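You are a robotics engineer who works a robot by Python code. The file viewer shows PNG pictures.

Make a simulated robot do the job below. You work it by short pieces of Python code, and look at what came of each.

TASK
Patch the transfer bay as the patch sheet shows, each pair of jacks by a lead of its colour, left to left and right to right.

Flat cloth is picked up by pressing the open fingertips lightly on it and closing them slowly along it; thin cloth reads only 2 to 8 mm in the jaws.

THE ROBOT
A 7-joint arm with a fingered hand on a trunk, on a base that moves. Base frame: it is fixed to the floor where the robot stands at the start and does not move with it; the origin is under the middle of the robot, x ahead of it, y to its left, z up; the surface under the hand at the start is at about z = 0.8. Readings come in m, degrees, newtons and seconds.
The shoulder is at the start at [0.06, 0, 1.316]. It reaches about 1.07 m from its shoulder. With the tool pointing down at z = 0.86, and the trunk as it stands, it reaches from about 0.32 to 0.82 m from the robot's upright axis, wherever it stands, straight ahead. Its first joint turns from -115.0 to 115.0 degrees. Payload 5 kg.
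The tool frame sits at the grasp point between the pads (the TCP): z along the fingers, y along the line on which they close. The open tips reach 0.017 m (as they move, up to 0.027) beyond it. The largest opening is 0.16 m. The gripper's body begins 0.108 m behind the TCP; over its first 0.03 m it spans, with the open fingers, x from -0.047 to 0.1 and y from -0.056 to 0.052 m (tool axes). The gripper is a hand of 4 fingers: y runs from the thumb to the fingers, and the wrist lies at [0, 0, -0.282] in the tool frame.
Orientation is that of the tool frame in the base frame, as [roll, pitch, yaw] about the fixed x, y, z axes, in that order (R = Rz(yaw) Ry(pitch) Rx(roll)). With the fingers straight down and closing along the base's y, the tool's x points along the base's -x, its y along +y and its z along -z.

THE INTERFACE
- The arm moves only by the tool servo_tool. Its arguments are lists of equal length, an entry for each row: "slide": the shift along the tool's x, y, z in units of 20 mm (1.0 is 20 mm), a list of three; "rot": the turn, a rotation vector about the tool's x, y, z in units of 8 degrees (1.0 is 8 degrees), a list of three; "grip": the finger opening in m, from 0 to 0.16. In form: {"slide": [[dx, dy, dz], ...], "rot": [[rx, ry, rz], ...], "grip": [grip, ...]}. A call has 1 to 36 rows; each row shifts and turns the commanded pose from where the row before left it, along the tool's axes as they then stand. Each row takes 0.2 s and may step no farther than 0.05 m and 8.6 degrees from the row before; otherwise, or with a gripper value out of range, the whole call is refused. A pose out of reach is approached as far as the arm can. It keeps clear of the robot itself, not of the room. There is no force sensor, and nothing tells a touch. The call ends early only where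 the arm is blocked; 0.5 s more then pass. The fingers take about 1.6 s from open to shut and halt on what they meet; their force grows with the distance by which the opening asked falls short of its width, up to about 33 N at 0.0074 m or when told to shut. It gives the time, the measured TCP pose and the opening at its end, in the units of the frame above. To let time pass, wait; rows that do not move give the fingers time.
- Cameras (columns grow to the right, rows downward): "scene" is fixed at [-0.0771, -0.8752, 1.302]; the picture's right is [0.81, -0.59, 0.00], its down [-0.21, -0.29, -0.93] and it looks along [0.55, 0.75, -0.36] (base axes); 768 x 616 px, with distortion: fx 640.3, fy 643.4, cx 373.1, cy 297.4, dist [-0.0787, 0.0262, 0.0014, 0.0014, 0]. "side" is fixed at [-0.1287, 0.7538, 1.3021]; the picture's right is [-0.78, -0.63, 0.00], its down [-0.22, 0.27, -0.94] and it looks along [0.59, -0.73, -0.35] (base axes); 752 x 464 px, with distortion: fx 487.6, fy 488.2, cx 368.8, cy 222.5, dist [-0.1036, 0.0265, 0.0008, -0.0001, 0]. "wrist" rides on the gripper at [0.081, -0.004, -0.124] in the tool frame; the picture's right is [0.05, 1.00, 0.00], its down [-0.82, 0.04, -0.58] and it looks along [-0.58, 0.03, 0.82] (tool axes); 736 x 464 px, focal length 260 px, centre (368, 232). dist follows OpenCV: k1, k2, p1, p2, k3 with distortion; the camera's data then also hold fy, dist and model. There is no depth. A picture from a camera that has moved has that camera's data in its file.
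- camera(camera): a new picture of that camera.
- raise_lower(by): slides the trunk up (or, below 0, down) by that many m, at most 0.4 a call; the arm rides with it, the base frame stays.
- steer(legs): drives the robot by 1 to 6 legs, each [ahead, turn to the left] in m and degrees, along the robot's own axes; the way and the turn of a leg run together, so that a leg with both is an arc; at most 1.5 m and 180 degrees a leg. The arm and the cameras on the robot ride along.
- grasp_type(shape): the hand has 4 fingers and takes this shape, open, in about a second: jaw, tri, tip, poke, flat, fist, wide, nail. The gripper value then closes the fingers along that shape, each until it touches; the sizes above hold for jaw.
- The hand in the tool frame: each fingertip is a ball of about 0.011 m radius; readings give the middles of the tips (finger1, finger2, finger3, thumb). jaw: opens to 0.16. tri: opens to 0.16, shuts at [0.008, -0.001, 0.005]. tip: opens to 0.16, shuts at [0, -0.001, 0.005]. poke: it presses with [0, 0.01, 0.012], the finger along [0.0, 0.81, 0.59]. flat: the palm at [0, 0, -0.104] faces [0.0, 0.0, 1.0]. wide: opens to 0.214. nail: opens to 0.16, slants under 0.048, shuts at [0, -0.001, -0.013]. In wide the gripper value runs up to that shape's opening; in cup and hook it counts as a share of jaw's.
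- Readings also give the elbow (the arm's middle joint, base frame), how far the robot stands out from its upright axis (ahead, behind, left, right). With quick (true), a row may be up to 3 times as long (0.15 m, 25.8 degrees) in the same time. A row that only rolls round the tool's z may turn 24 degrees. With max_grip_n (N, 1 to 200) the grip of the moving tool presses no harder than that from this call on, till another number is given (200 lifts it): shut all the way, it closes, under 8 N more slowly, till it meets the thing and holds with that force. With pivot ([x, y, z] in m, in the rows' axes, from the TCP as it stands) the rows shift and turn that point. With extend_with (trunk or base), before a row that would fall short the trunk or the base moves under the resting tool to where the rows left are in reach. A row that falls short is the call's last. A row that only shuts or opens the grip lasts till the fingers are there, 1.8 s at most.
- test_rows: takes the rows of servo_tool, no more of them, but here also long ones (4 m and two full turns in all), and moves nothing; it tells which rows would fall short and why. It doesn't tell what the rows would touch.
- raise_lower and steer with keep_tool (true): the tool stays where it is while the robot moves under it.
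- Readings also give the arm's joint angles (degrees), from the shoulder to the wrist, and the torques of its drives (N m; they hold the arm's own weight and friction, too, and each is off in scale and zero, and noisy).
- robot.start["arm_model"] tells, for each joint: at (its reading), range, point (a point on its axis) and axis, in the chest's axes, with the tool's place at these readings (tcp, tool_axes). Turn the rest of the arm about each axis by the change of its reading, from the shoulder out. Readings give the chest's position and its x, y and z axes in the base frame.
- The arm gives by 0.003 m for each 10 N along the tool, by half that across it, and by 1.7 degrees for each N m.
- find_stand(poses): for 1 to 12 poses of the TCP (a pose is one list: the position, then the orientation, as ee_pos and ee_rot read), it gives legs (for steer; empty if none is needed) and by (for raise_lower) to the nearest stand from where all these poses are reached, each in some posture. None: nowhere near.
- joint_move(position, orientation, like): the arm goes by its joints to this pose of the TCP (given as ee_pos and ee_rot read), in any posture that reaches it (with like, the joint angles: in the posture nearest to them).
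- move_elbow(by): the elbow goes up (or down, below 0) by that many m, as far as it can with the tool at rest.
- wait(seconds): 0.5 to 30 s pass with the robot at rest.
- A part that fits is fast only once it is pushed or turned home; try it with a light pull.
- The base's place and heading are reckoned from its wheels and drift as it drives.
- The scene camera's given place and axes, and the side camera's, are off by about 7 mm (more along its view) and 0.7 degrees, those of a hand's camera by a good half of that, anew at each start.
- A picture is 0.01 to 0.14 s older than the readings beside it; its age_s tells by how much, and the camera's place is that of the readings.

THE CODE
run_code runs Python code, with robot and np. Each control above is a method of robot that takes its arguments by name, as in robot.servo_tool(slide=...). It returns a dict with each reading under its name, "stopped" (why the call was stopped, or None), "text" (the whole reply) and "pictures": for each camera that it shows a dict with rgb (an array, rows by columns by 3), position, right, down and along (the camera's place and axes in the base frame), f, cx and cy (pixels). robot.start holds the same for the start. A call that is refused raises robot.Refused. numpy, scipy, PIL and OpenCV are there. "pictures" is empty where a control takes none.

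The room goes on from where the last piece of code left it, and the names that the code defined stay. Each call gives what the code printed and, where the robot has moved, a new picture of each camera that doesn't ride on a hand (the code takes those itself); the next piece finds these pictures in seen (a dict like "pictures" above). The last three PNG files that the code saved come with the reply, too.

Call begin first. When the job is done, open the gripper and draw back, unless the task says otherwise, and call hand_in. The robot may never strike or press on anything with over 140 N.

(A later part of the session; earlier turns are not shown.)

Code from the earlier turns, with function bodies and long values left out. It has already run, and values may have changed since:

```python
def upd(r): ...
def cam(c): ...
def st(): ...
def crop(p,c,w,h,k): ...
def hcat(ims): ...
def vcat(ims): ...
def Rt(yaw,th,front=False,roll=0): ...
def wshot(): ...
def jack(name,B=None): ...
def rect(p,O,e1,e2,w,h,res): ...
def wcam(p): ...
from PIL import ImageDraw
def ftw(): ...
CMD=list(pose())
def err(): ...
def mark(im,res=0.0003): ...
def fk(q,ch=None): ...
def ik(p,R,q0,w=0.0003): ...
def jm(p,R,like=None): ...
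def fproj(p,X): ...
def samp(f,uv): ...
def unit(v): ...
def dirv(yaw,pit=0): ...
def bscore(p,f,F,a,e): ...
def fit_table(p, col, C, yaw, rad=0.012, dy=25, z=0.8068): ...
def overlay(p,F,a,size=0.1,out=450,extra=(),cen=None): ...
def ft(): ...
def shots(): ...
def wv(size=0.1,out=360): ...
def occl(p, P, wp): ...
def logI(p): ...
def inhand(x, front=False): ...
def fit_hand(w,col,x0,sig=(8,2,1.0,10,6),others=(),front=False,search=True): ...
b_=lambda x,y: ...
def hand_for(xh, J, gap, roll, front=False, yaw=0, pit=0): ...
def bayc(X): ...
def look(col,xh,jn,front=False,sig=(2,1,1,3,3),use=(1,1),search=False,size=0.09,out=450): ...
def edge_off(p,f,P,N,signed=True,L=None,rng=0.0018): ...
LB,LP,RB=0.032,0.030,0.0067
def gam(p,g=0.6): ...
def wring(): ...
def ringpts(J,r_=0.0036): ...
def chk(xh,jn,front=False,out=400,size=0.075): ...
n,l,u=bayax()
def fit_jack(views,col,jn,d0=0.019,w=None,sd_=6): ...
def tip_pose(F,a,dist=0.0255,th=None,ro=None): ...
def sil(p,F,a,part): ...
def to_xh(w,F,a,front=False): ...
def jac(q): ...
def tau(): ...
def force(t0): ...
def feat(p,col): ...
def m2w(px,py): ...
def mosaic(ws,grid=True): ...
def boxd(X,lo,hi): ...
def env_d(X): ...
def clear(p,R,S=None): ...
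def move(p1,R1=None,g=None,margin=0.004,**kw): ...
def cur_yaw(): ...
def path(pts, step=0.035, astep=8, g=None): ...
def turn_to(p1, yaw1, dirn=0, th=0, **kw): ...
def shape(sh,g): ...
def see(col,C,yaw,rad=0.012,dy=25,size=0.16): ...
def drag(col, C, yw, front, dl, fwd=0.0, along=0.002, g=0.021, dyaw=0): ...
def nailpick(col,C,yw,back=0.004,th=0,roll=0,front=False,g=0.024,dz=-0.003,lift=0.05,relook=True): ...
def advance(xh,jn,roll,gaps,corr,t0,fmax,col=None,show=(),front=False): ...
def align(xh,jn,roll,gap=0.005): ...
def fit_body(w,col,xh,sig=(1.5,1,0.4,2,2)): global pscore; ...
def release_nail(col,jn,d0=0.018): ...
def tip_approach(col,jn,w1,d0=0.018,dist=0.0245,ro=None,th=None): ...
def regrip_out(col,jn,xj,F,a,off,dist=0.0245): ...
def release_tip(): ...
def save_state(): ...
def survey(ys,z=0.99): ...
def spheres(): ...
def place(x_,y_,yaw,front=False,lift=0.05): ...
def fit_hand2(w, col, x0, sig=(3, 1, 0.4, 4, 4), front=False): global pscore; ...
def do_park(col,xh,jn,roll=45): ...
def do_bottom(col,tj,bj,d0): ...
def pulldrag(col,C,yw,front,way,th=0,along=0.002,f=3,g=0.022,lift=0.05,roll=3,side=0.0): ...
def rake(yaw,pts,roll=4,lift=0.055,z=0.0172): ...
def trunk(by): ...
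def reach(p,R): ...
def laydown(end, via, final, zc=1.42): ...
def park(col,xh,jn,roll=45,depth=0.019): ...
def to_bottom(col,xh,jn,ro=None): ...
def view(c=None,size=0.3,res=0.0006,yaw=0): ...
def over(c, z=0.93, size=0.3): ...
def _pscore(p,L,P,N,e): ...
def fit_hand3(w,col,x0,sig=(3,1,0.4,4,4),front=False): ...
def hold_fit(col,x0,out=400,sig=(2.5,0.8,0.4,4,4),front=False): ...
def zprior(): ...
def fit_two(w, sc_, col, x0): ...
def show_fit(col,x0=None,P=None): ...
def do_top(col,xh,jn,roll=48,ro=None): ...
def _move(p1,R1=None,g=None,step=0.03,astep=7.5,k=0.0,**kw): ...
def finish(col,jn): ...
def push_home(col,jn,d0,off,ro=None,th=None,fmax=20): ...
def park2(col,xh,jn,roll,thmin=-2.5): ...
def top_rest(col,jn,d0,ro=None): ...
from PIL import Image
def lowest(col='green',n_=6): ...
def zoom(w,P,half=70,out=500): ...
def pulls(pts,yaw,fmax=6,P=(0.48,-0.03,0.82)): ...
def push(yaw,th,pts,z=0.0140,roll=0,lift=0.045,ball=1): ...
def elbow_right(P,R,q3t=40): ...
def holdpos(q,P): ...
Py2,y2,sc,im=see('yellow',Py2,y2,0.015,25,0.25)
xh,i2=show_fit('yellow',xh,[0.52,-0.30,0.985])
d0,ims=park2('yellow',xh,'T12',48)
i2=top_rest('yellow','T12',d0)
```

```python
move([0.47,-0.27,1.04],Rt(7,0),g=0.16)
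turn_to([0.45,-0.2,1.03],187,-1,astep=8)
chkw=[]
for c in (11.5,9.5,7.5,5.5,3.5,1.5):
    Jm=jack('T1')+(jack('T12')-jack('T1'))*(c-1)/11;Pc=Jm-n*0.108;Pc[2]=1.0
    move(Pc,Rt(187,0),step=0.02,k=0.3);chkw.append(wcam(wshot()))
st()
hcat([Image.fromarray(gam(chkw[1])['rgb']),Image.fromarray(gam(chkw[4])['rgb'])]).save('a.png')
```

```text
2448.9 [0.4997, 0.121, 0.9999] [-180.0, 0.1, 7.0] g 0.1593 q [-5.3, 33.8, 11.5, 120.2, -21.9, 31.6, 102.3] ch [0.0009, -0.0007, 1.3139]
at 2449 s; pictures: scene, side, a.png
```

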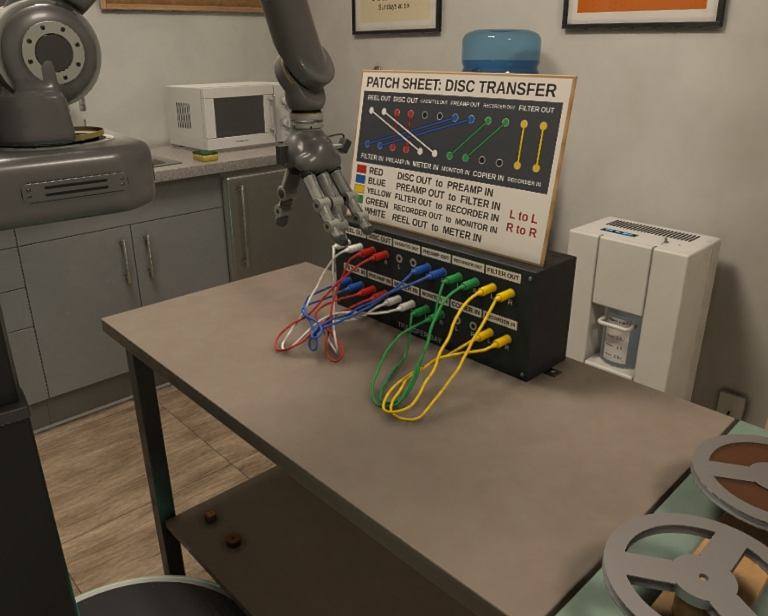

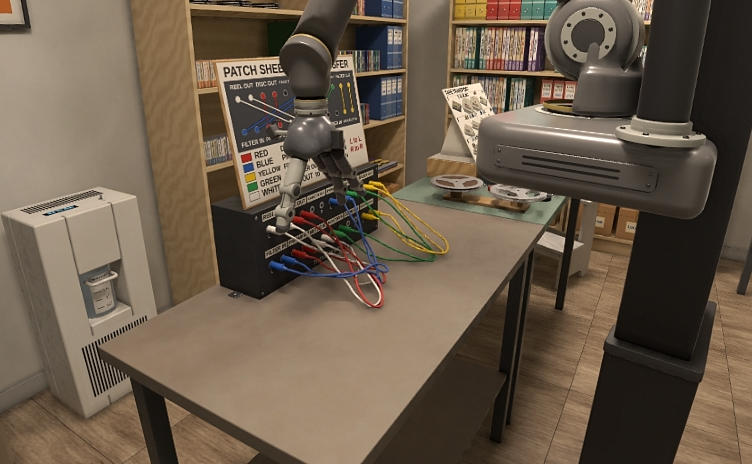

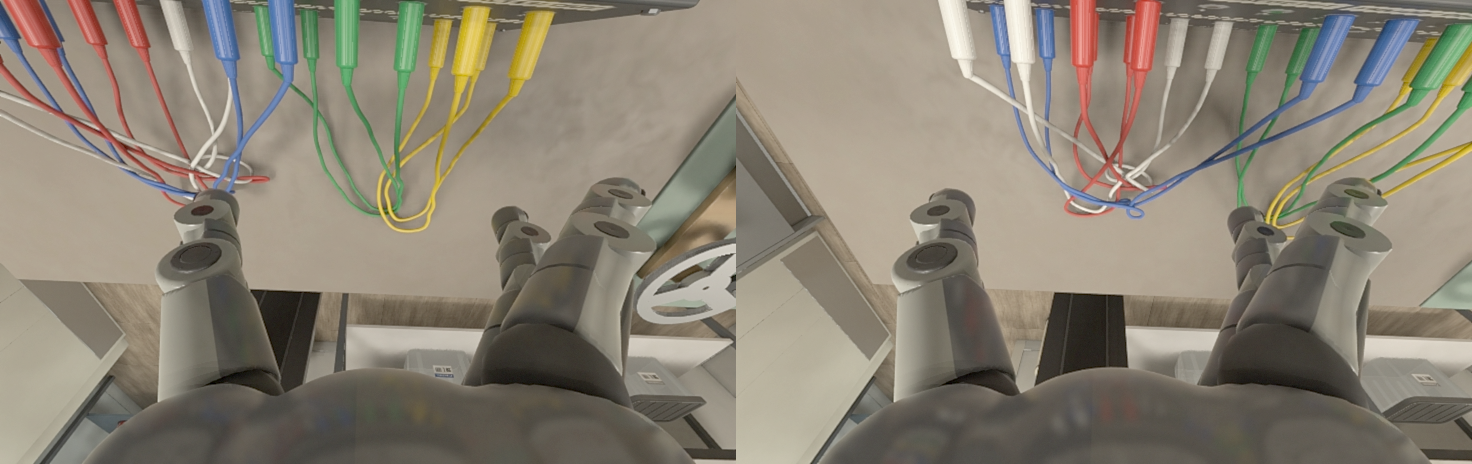

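```python
chkw={}
for c in (0.5,1.5,3.5,5.5,7.5,9.5,11.5,12.5):
    Jm=jack('T1')+(jack('T12')-jack('T1'))*(c-1)/11;Pc=Jm-n*0.068;Pc[2]=0.997
    move(Pc,Rt(187,-16),step=0.02,k=0.3);chkw[c]=wcam(wshot())
st()
def strip(w,J,wid=0.10,res=0.0002):
    W=int(wid/res);H=int(0.062/res);O=J-n*0.022
    im=Image.fromarray(rect(gam(w,0.9),O,-l,-n,W,H,res));dr=ImageDraw.Draw(im)
    for dd in (0,LB):
        y_=(H-1)/2+(dd-0.022)/res
        for x_ in range(0,W,12): dr.line((x_,y_,x_+3,y_),fill=(255,0,255))
    return im
rows=[]
for r_,prs in (('T',[(1,2,1.5),(3,4,3.5),(7,8,7.5),(9,10,9.5),(11,12,11.5)]),('B',[(1,2,0.5),(3,4,1.5),(5,6,5.5),(7,8,7.5),(11,12,12.5)])):
    rows.append(hcat([strip(chkw[c],(jack(r_+str(i))+jack(r_+str(j)))/2,0.075) for i,j,c in prs]))
vcat(rows).save('a.png')
```

```text
2457.4 [0.5877, -0.2666, 0.9979] [-180.0, -16.0, 7.0] g 0.1593 q [56.1, 46.1, 30.8, 106.4, -36.5, 25.7, 67.5] ch [-0.0003, -0.0001, 1.3154]
at 2457 s; pictures: scene, side, a.png
```

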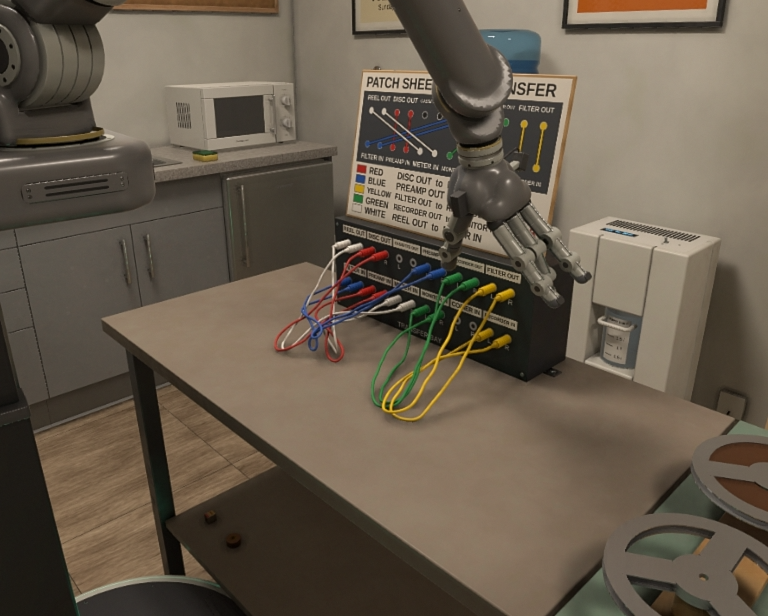

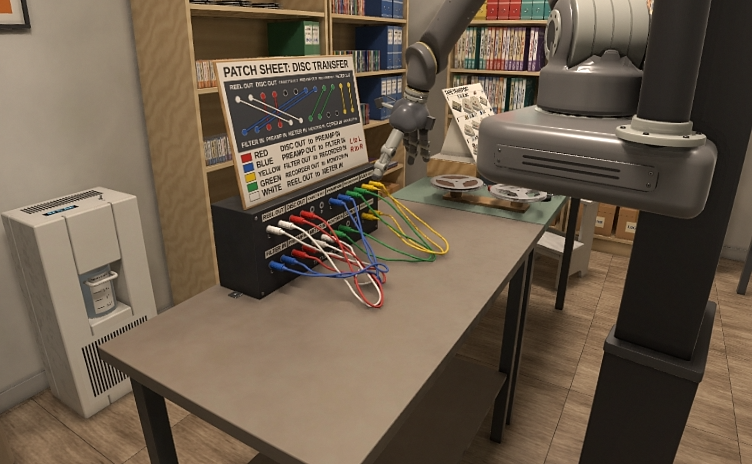

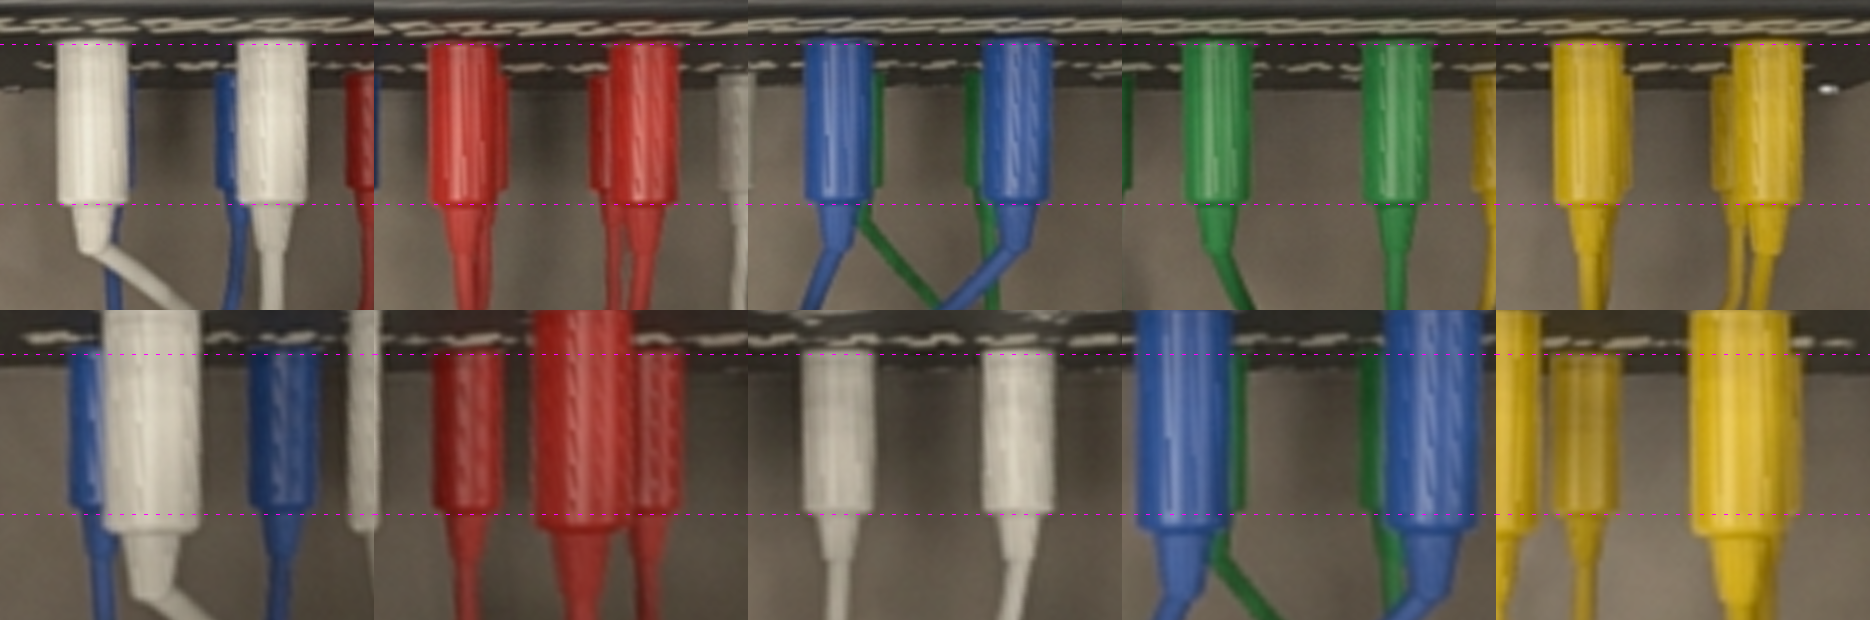

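```python
move([0.50,-0.27,1.04],Rt(187,-5),step=0.02);move([0.45,-0.25,1.05],Rt(187,0))
turn_to([0.45,-0.15,1.06],7,1,astep=8)
move([0.47,-0.06,1.08],Rt(7,18),step=0.02);wf=wcam(wshot())
move([0.40,-0.33,1.12],Rt(0,0),step=0.03,g=0.16);upd(robot.wait(seconds=3));st()
s=cam('scene');s0=robot.start['pictures']['scene']
vcat([hcat([crop(s,(455,230),270,330,2.6),crop(s0,(455,290),270,200,3.4)])]).save('a.png')
Image.fromarray(gam(wf)['rgb']).rotate(180).resize((1472,928),Image.LANCZOS).save('b.png')
```

```text
2472.0 [0.3991, -0.3308, 1.1186] [179.8, 0.0, -180.0] g 0.1593 q [97.2, 40.9, 67.2, 115.7, -64.4, 66.1, -113.8] ch [-0.0, -0.0004, 1.3154]
at 2472 s; pictures: scene, side, a.png, b.png
```

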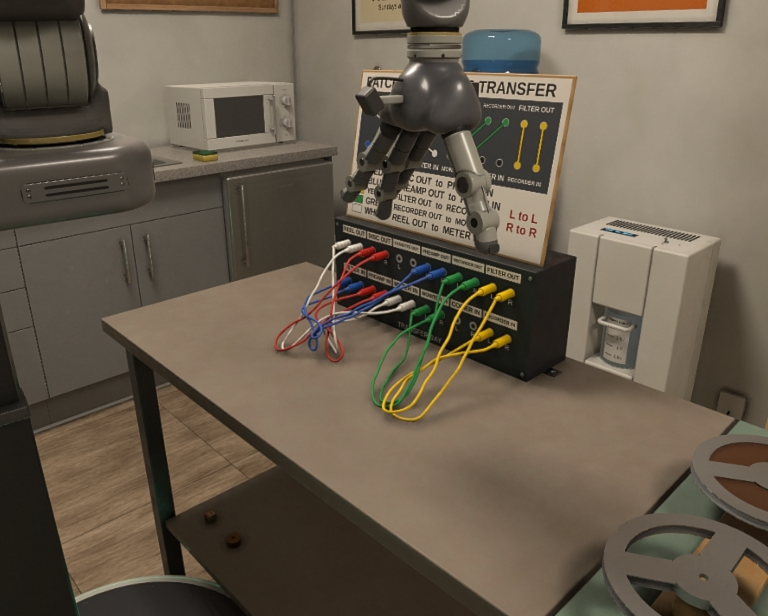

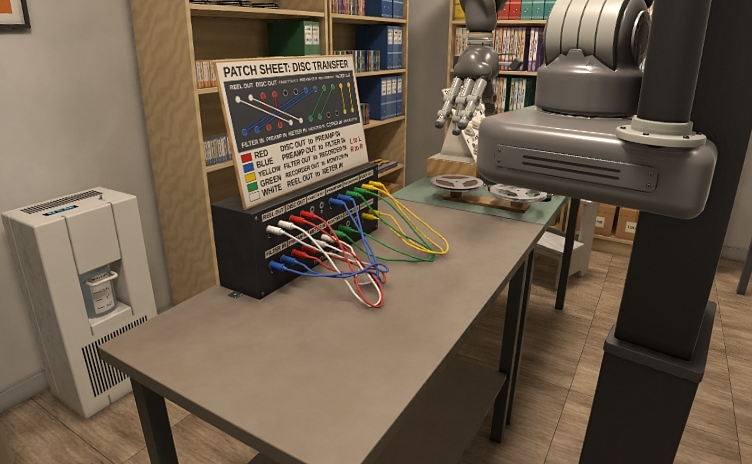

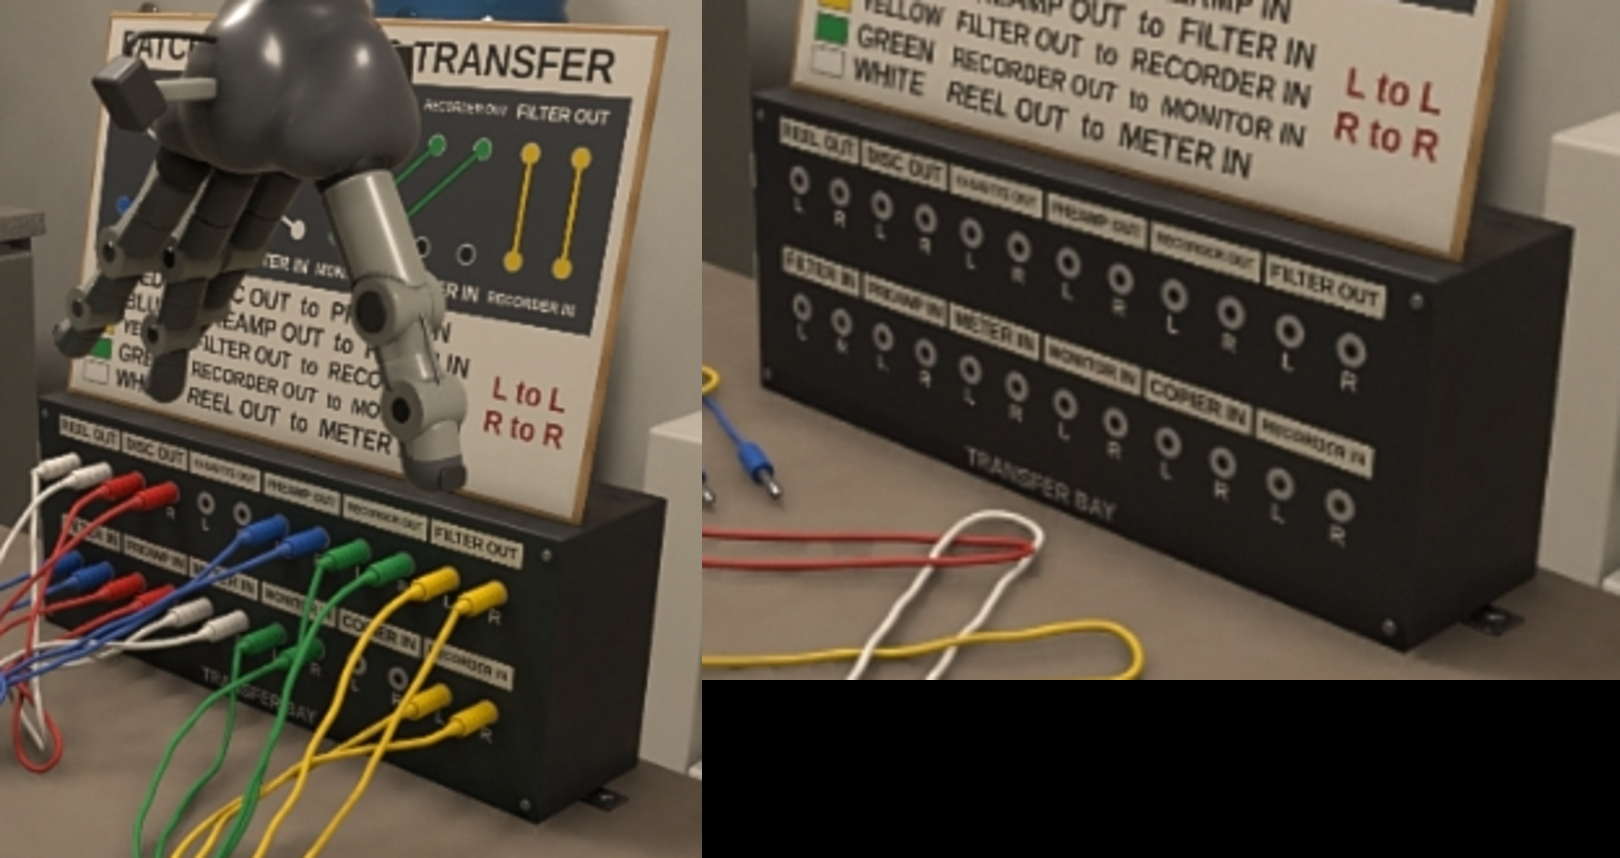

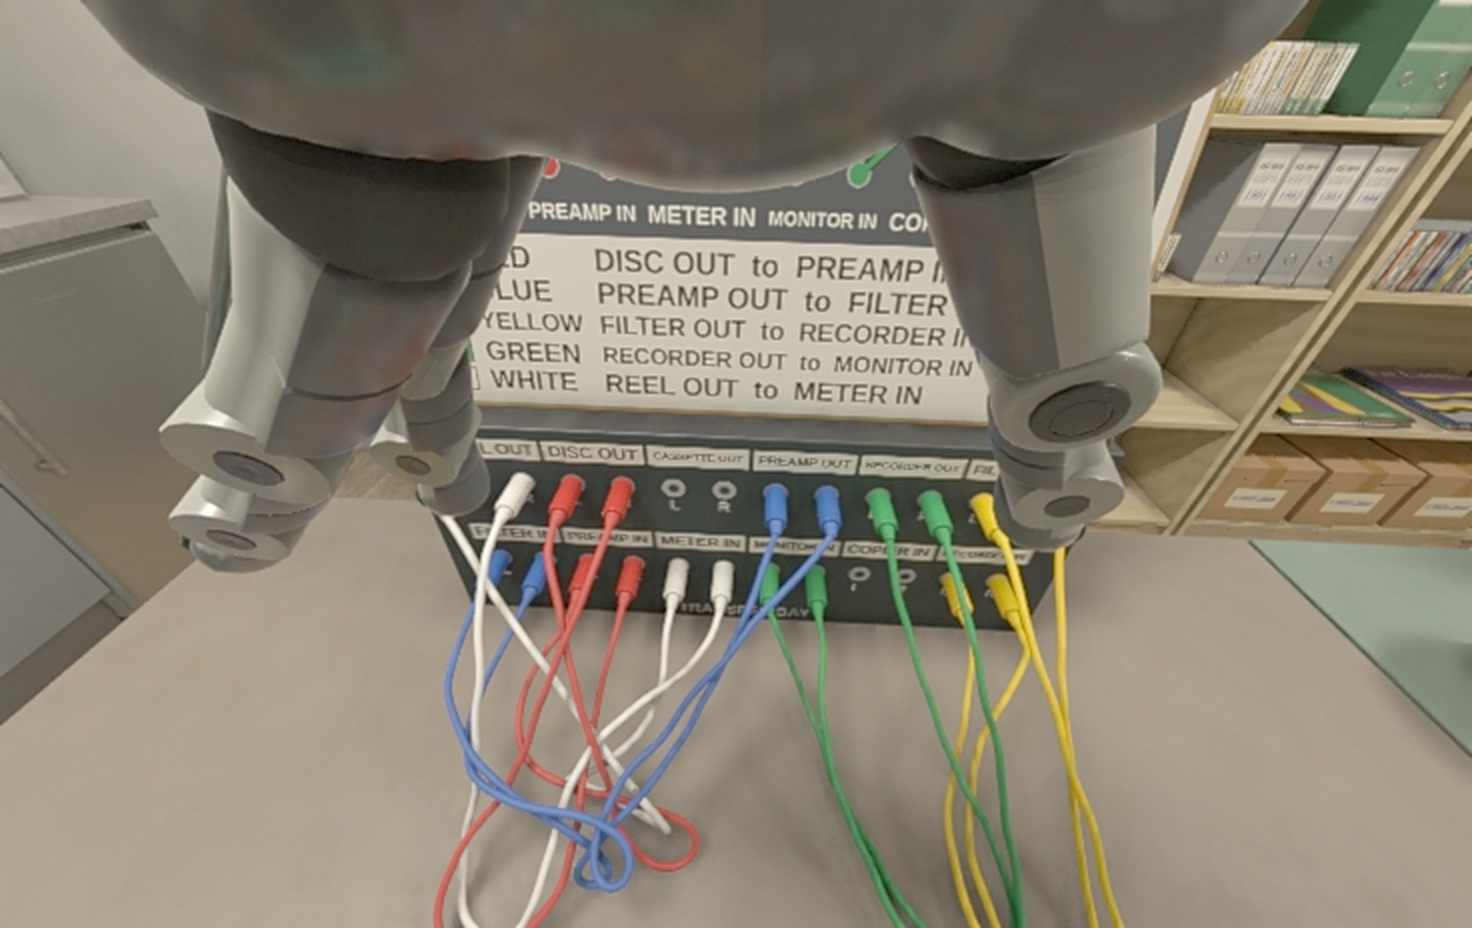

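Request:
hand_in()

```text
Handed in.
```

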